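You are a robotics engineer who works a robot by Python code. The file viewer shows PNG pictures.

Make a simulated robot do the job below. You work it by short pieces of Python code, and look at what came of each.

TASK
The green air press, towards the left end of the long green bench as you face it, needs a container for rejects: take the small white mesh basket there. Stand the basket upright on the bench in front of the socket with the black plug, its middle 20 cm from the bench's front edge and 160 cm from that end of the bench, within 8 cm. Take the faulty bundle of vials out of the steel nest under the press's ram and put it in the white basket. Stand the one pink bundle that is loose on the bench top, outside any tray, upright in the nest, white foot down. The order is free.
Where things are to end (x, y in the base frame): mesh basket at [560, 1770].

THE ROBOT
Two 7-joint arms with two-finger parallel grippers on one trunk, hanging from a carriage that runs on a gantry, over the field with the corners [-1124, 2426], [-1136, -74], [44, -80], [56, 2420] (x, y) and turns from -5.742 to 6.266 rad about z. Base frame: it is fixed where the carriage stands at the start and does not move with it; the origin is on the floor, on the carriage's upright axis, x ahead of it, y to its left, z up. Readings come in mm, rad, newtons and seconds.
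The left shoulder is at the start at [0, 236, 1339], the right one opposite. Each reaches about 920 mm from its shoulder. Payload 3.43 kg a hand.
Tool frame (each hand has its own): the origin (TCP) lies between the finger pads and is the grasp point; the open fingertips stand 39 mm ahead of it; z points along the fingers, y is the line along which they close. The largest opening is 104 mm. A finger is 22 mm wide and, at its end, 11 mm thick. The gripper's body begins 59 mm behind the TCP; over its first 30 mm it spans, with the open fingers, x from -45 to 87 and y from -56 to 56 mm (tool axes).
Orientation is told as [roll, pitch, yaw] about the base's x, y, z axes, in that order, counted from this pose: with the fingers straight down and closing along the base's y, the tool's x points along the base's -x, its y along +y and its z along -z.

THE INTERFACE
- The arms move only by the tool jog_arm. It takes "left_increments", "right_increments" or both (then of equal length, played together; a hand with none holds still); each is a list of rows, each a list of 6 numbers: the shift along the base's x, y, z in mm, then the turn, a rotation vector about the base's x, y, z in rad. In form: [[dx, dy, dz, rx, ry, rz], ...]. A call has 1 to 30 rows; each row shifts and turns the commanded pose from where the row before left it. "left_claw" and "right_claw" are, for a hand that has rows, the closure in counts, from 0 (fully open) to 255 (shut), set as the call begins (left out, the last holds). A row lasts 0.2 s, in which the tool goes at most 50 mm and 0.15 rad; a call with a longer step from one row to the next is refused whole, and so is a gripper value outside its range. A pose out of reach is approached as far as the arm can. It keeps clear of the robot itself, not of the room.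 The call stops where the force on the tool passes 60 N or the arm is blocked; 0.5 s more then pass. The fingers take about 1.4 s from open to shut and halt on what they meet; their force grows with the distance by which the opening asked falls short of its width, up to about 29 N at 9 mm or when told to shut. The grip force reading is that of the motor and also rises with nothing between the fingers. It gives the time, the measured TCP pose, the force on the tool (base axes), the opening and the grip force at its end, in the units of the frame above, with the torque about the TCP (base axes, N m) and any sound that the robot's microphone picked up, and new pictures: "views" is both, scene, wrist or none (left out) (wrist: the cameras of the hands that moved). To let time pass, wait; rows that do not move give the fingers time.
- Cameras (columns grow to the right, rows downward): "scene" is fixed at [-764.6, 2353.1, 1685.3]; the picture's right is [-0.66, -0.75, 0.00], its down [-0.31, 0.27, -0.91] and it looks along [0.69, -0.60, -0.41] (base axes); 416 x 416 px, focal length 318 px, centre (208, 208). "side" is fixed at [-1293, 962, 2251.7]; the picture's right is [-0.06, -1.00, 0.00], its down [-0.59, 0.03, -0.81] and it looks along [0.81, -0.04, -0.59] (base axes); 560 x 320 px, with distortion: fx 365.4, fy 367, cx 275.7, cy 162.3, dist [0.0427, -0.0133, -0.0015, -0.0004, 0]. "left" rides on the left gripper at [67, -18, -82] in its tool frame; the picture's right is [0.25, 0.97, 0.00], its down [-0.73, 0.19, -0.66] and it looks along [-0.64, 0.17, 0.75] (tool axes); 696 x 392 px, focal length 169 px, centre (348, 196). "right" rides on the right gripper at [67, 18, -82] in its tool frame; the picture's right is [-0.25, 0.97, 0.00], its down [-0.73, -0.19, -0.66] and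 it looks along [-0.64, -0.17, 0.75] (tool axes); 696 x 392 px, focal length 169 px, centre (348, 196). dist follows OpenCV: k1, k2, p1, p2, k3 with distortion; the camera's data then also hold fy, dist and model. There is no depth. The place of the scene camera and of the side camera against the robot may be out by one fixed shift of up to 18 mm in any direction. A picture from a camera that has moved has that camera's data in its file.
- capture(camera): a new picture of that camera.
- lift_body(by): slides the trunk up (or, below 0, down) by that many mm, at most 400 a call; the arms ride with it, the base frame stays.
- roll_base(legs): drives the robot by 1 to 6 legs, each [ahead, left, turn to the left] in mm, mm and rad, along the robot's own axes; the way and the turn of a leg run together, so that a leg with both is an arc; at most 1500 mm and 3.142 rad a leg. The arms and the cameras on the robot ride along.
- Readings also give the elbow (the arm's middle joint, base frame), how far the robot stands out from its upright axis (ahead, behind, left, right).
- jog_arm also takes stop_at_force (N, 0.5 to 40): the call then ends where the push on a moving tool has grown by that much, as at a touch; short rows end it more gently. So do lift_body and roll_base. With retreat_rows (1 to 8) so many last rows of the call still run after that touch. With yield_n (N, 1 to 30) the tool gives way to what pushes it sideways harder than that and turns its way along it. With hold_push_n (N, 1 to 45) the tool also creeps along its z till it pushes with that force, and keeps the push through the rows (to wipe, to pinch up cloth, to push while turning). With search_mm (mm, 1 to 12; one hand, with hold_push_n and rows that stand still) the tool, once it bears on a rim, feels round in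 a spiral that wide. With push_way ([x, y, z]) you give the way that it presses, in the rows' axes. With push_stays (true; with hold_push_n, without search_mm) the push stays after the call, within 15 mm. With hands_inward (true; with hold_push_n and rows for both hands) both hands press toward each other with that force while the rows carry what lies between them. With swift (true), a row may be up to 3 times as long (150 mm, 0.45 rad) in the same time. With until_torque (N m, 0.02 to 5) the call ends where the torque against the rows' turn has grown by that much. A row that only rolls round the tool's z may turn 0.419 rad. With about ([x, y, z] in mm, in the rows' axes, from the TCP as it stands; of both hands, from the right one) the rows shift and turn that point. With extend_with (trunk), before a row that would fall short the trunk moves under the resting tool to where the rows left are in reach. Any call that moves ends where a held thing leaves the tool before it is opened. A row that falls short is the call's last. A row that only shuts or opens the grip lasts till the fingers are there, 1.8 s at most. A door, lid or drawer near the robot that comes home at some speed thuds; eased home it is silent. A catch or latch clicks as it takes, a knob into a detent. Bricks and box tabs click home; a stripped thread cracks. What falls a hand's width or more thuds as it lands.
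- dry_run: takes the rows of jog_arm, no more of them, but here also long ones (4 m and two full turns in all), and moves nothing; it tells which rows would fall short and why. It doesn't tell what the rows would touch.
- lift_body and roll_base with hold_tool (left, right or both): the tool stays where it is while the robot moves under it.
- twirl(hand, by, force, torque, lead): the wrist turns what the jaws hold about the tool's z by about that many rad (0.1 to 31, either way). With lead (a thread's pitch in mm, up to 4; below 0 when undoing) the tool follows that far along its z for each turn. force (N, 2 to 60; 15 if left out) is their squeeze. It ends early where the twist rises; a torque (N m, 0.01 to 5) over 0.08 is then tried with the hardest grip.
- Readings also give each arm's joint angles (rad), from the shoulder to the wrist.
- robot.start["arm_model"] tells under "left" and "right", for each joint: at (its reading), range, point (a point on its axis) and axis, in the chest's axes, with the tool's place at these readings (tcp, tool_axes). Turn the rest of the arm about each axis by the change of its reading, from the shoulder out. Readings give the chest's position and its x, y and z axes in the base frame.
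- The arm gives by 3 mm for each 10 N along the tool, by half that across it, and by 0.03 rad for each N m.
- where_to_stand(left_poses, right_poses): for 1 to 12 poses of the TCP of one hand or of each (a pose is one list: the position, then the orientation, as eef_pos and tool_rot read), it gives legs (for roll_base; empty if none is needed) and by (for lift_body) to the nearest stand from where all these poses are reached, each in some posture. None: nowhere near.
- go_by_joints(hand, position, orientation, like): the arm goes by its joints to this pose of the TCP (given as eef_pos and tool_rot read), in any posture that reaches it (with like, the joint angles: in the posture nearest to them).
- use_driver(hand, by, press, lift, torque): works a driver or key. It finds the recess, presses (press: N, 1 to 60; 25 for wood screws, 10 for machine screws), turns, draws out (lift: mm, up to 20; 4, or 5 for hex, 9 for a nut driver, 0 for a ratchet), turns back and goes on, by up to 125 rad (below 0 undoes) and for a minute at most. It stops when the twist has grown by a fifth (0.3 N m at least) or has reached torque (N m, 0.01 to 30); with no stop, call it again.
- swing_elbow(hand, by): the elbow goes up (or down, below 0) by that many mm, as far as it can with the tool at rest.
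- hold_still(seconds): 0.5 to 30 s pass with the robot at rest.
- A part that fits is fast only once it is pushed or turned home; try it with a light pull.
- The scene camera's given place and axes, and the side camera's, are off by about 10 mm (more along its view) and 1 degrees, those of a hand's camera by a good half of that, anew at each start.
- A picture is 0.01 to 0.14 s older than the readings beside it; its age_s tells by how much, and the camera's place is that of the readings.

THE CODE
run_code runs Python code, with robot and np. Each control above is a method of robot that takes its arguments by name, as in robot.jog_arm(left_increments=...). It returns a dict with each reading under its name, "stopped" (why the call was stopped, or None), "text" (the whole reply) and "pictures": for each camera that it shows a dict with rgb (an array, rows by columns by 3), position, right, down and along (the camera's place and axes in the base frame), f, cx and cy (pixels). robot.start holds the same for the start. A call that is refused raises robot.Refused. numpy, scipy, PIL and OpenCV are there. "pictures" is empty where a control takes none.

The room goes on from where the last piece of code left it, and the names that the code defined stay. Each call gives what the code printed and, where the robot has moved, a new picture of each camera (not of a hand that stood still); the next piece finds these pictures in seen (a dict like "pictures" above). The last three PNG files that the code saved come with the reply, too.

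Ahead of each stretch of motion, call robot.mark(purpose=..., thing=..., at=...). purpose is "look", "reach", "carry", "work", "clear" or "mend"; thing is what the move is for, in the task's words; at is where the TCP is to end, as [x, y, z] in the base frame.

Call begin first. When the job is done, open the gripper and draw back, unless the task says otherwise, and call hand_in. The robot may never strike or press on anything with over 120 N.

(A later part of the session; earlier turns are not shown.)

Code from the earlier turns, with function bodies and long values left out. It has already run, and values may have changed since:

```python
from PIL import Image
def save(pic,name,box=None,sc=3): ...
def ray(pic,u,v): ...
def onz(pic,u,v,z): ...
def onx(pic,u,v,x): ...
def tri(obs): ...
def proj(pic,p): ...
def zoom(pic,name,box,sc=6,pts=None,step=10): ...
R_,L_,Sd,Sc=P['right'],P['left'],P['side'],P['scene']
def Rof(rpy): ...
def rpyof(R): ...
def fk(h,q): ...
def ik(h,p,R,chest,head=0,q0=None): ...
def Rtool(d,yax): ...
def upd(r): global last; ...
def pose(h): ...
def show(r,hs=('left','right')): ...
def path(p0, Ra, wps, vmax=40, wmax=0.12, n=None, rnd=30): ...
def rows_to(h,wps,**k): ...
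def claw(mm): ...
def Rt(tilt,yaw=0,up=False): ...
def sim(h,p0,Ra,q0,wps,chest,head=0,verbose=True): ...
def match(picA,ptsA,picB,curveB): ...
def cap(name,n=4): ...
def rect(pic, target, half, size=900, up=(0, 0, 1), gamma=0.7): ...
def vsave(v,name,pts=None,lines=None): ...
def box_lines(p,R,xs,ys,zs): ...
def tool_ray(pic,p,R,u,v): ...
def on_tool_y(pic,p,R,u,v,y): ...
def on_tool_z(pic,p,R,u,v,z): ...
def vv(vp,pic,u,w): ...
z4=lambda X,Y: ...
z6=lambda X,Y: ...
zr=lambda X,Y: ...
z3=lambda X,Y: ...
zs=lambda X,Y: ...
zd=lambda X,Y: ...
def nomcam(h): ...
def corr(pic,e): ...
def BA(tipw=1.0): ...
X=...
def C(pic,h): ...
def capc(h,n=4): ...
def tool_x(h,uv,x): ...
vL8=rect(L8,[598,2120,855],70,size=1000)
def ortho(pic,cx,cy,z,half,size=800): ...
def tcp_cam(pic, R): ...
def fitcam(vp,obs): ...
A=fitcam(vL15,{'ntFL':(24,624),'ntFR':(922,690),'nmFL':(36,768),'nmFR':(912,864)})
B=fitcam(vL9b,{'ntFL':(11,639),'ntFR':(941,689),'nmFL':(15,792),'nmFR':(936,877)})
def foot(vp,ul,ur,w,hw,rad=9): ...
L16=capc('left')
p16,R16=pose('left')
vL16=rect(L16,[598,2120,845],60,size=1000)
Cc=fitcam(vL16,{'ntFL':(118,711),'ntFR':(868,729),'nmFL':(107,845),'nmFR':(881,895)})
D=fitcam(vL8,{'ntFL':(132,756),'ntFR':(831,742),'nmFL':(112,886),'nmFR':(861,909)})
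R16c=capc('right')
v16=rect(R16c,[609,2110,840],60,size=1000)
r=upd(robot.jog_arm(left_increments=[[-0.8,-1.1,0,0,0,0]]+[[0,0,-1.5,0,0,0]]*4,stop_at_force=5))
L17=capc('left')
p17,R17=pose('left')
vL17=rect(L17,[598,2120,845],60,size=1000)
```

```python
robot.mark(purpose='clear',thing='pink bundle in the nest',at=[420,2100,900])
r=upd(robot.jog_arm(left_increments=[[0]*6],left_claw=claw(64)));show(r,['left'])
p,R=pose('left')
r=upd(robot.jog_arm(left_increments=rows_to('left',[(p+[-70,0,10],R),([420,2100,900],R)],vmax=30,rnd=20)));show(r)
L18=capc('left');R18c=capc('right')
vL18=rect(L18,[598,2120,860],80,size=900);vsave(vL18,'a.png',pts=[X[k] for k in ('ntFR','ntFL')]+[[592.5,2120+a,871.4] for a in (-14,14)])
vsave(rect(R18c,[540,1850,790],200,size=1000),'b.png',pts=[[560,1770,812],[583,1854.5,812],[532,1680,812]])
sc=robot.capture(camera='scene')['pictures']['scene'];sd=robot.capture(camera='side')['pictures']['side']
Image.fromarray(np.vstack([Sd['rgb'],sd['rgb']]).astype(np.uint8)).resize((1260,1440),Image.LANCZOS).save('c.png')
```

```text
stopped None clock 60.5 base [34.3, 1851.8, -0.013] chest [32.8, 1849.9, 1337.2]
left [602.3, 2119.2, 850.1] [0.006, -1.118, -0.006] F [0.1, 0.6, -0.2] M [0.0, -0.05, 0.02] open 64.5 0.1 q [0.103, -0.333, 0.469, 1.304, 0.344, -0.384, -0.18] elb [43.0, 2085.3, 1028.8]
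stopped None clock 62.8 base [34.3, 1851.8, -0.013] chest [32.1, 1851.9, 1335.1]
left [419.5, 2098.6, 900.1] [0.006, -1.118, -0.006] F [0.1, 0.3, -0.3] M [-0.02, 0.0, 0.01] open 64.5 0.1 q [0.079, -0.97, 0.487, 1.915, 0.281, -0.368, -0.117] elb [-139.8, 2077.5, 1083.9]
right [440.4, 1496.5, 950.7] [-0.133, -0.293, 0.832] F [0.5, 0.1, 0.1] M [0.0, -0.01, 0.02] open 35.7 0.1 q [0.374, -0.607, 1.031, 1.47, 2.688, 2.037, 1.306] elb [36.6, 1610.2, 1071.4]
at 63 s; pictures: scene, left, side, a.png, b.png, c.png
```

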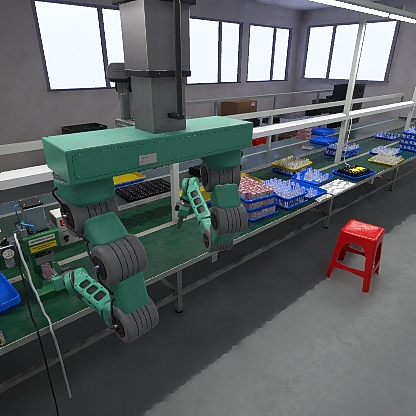

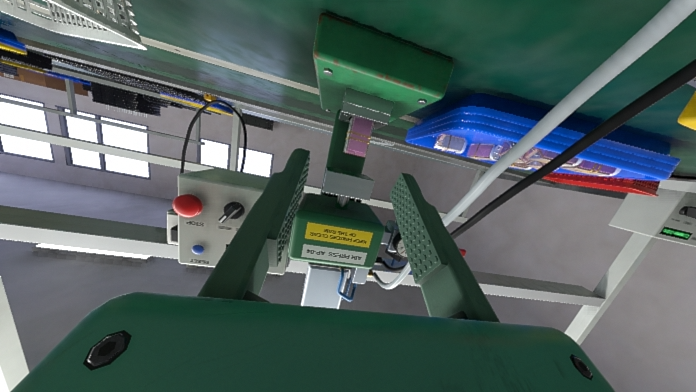

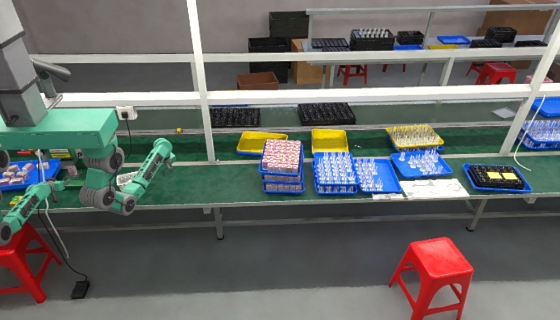

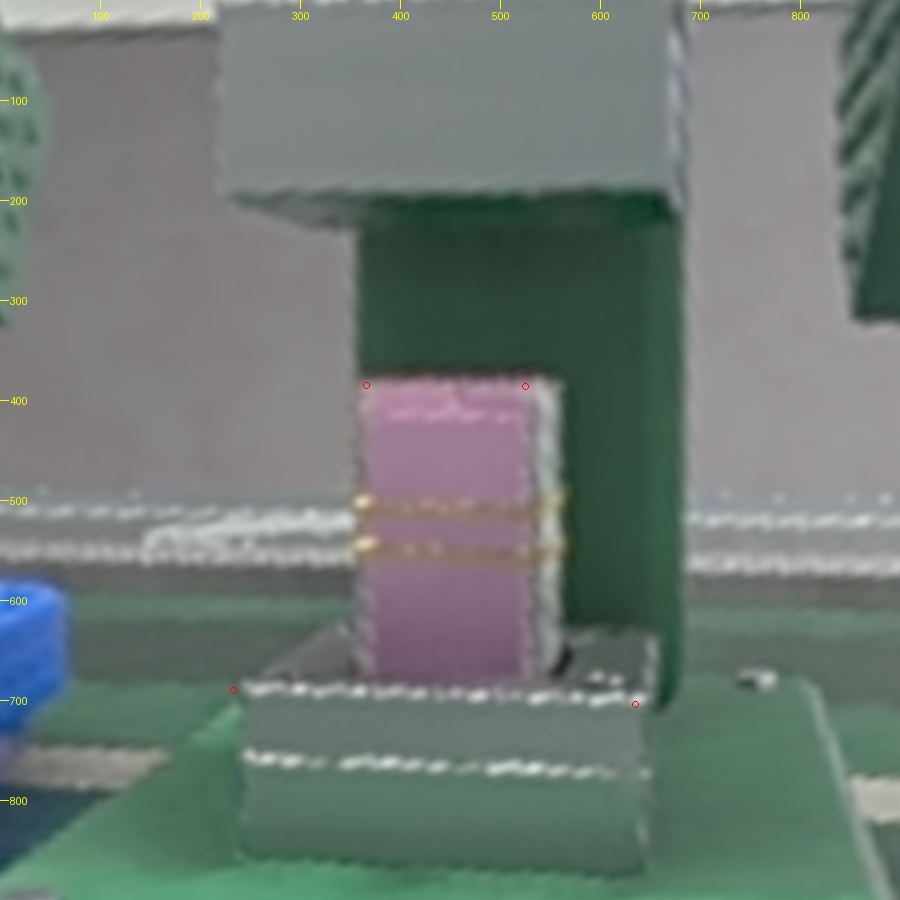

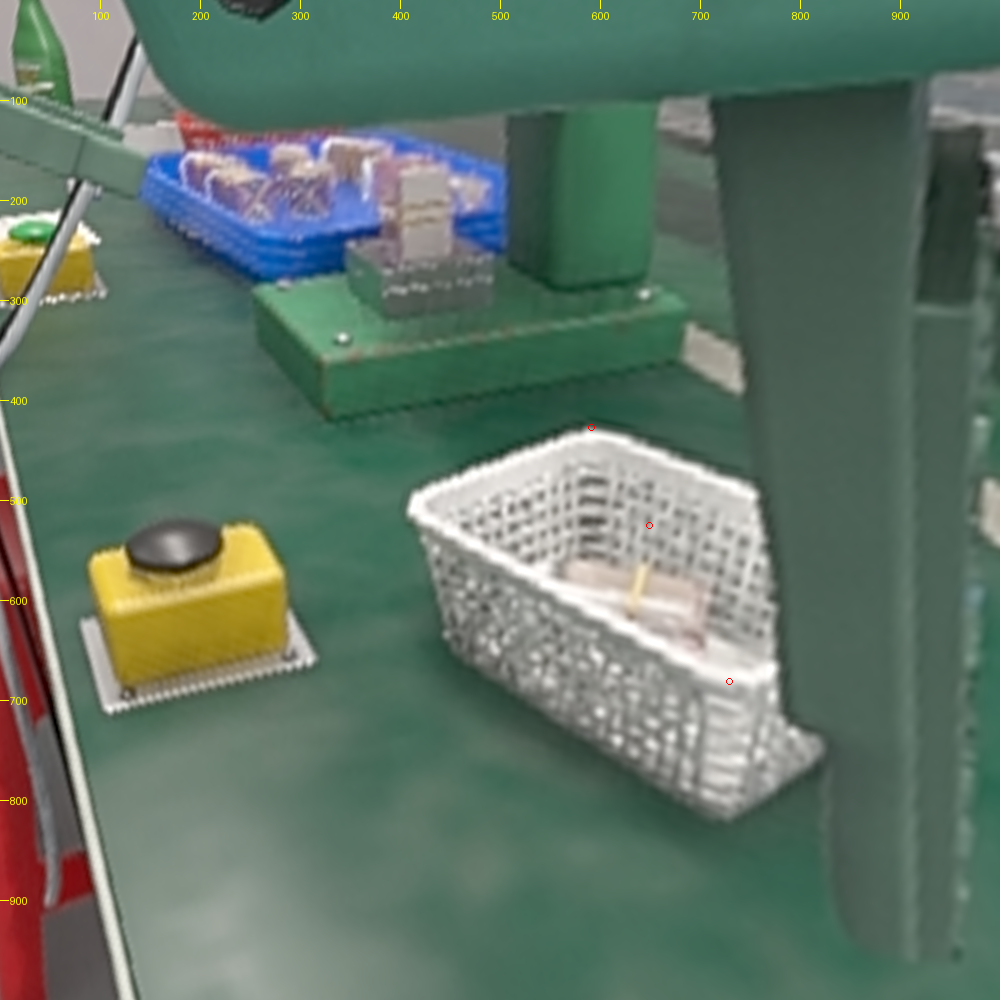

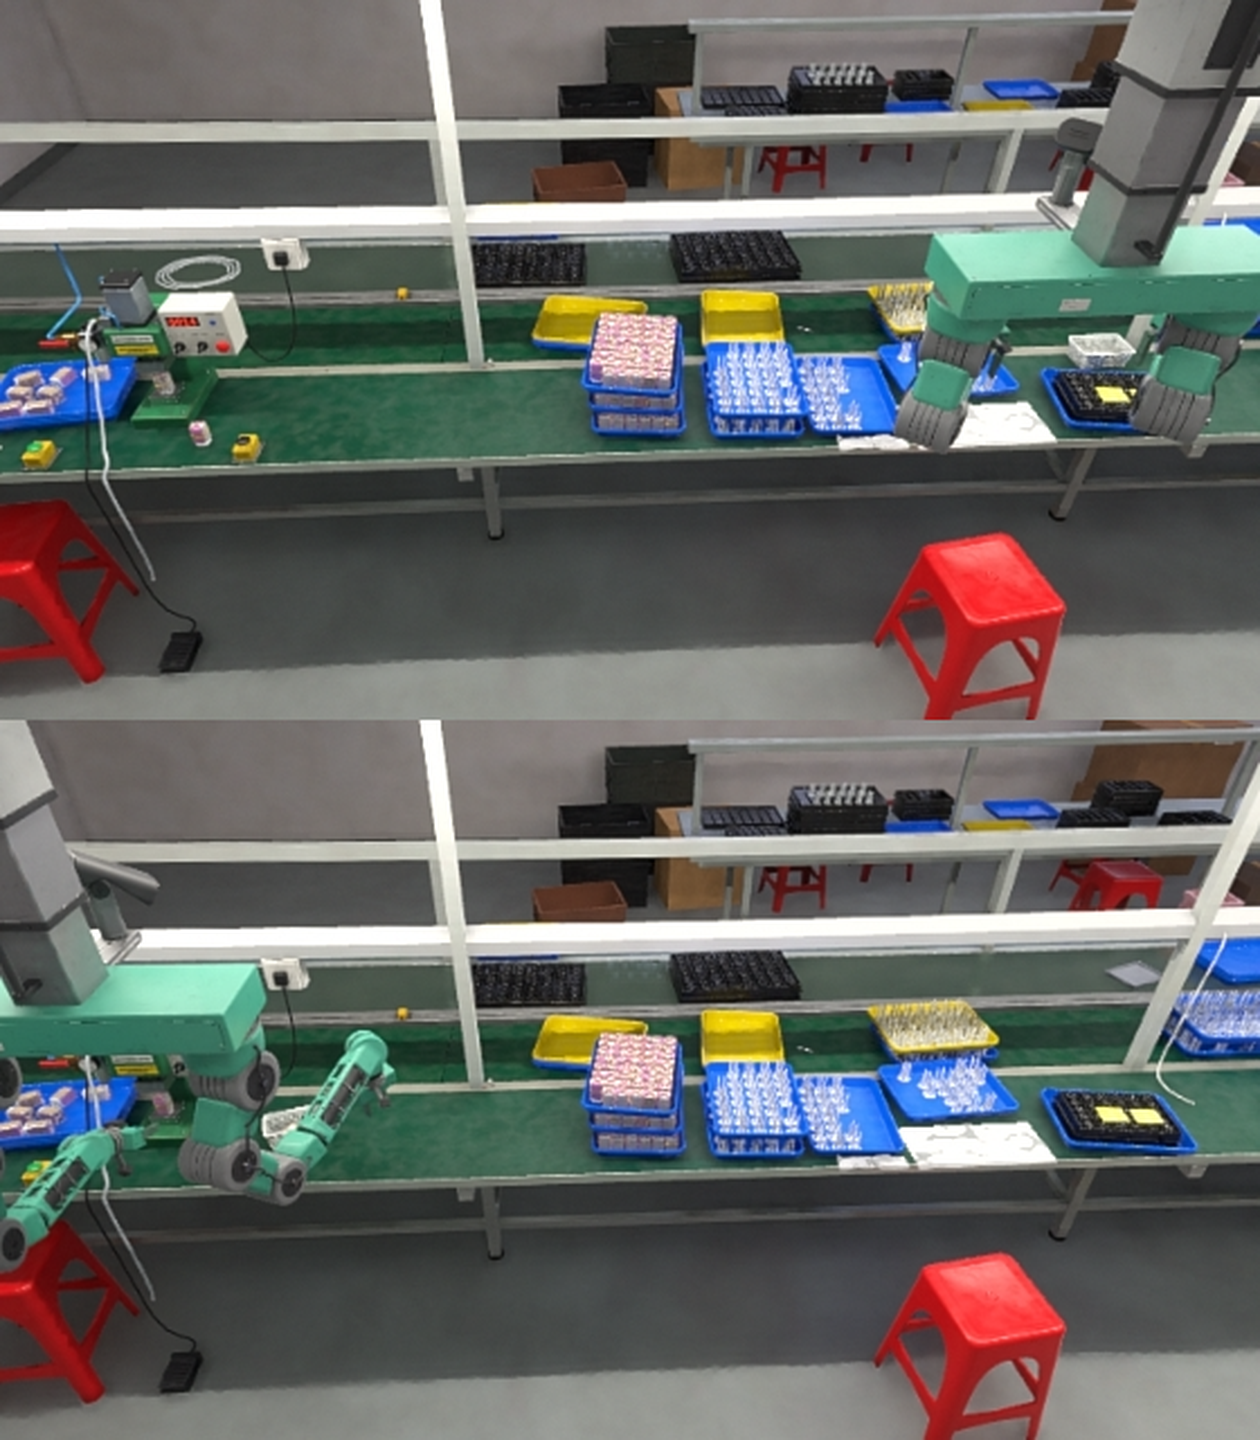

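Request:
hand_in()

```text
Handed in.
```

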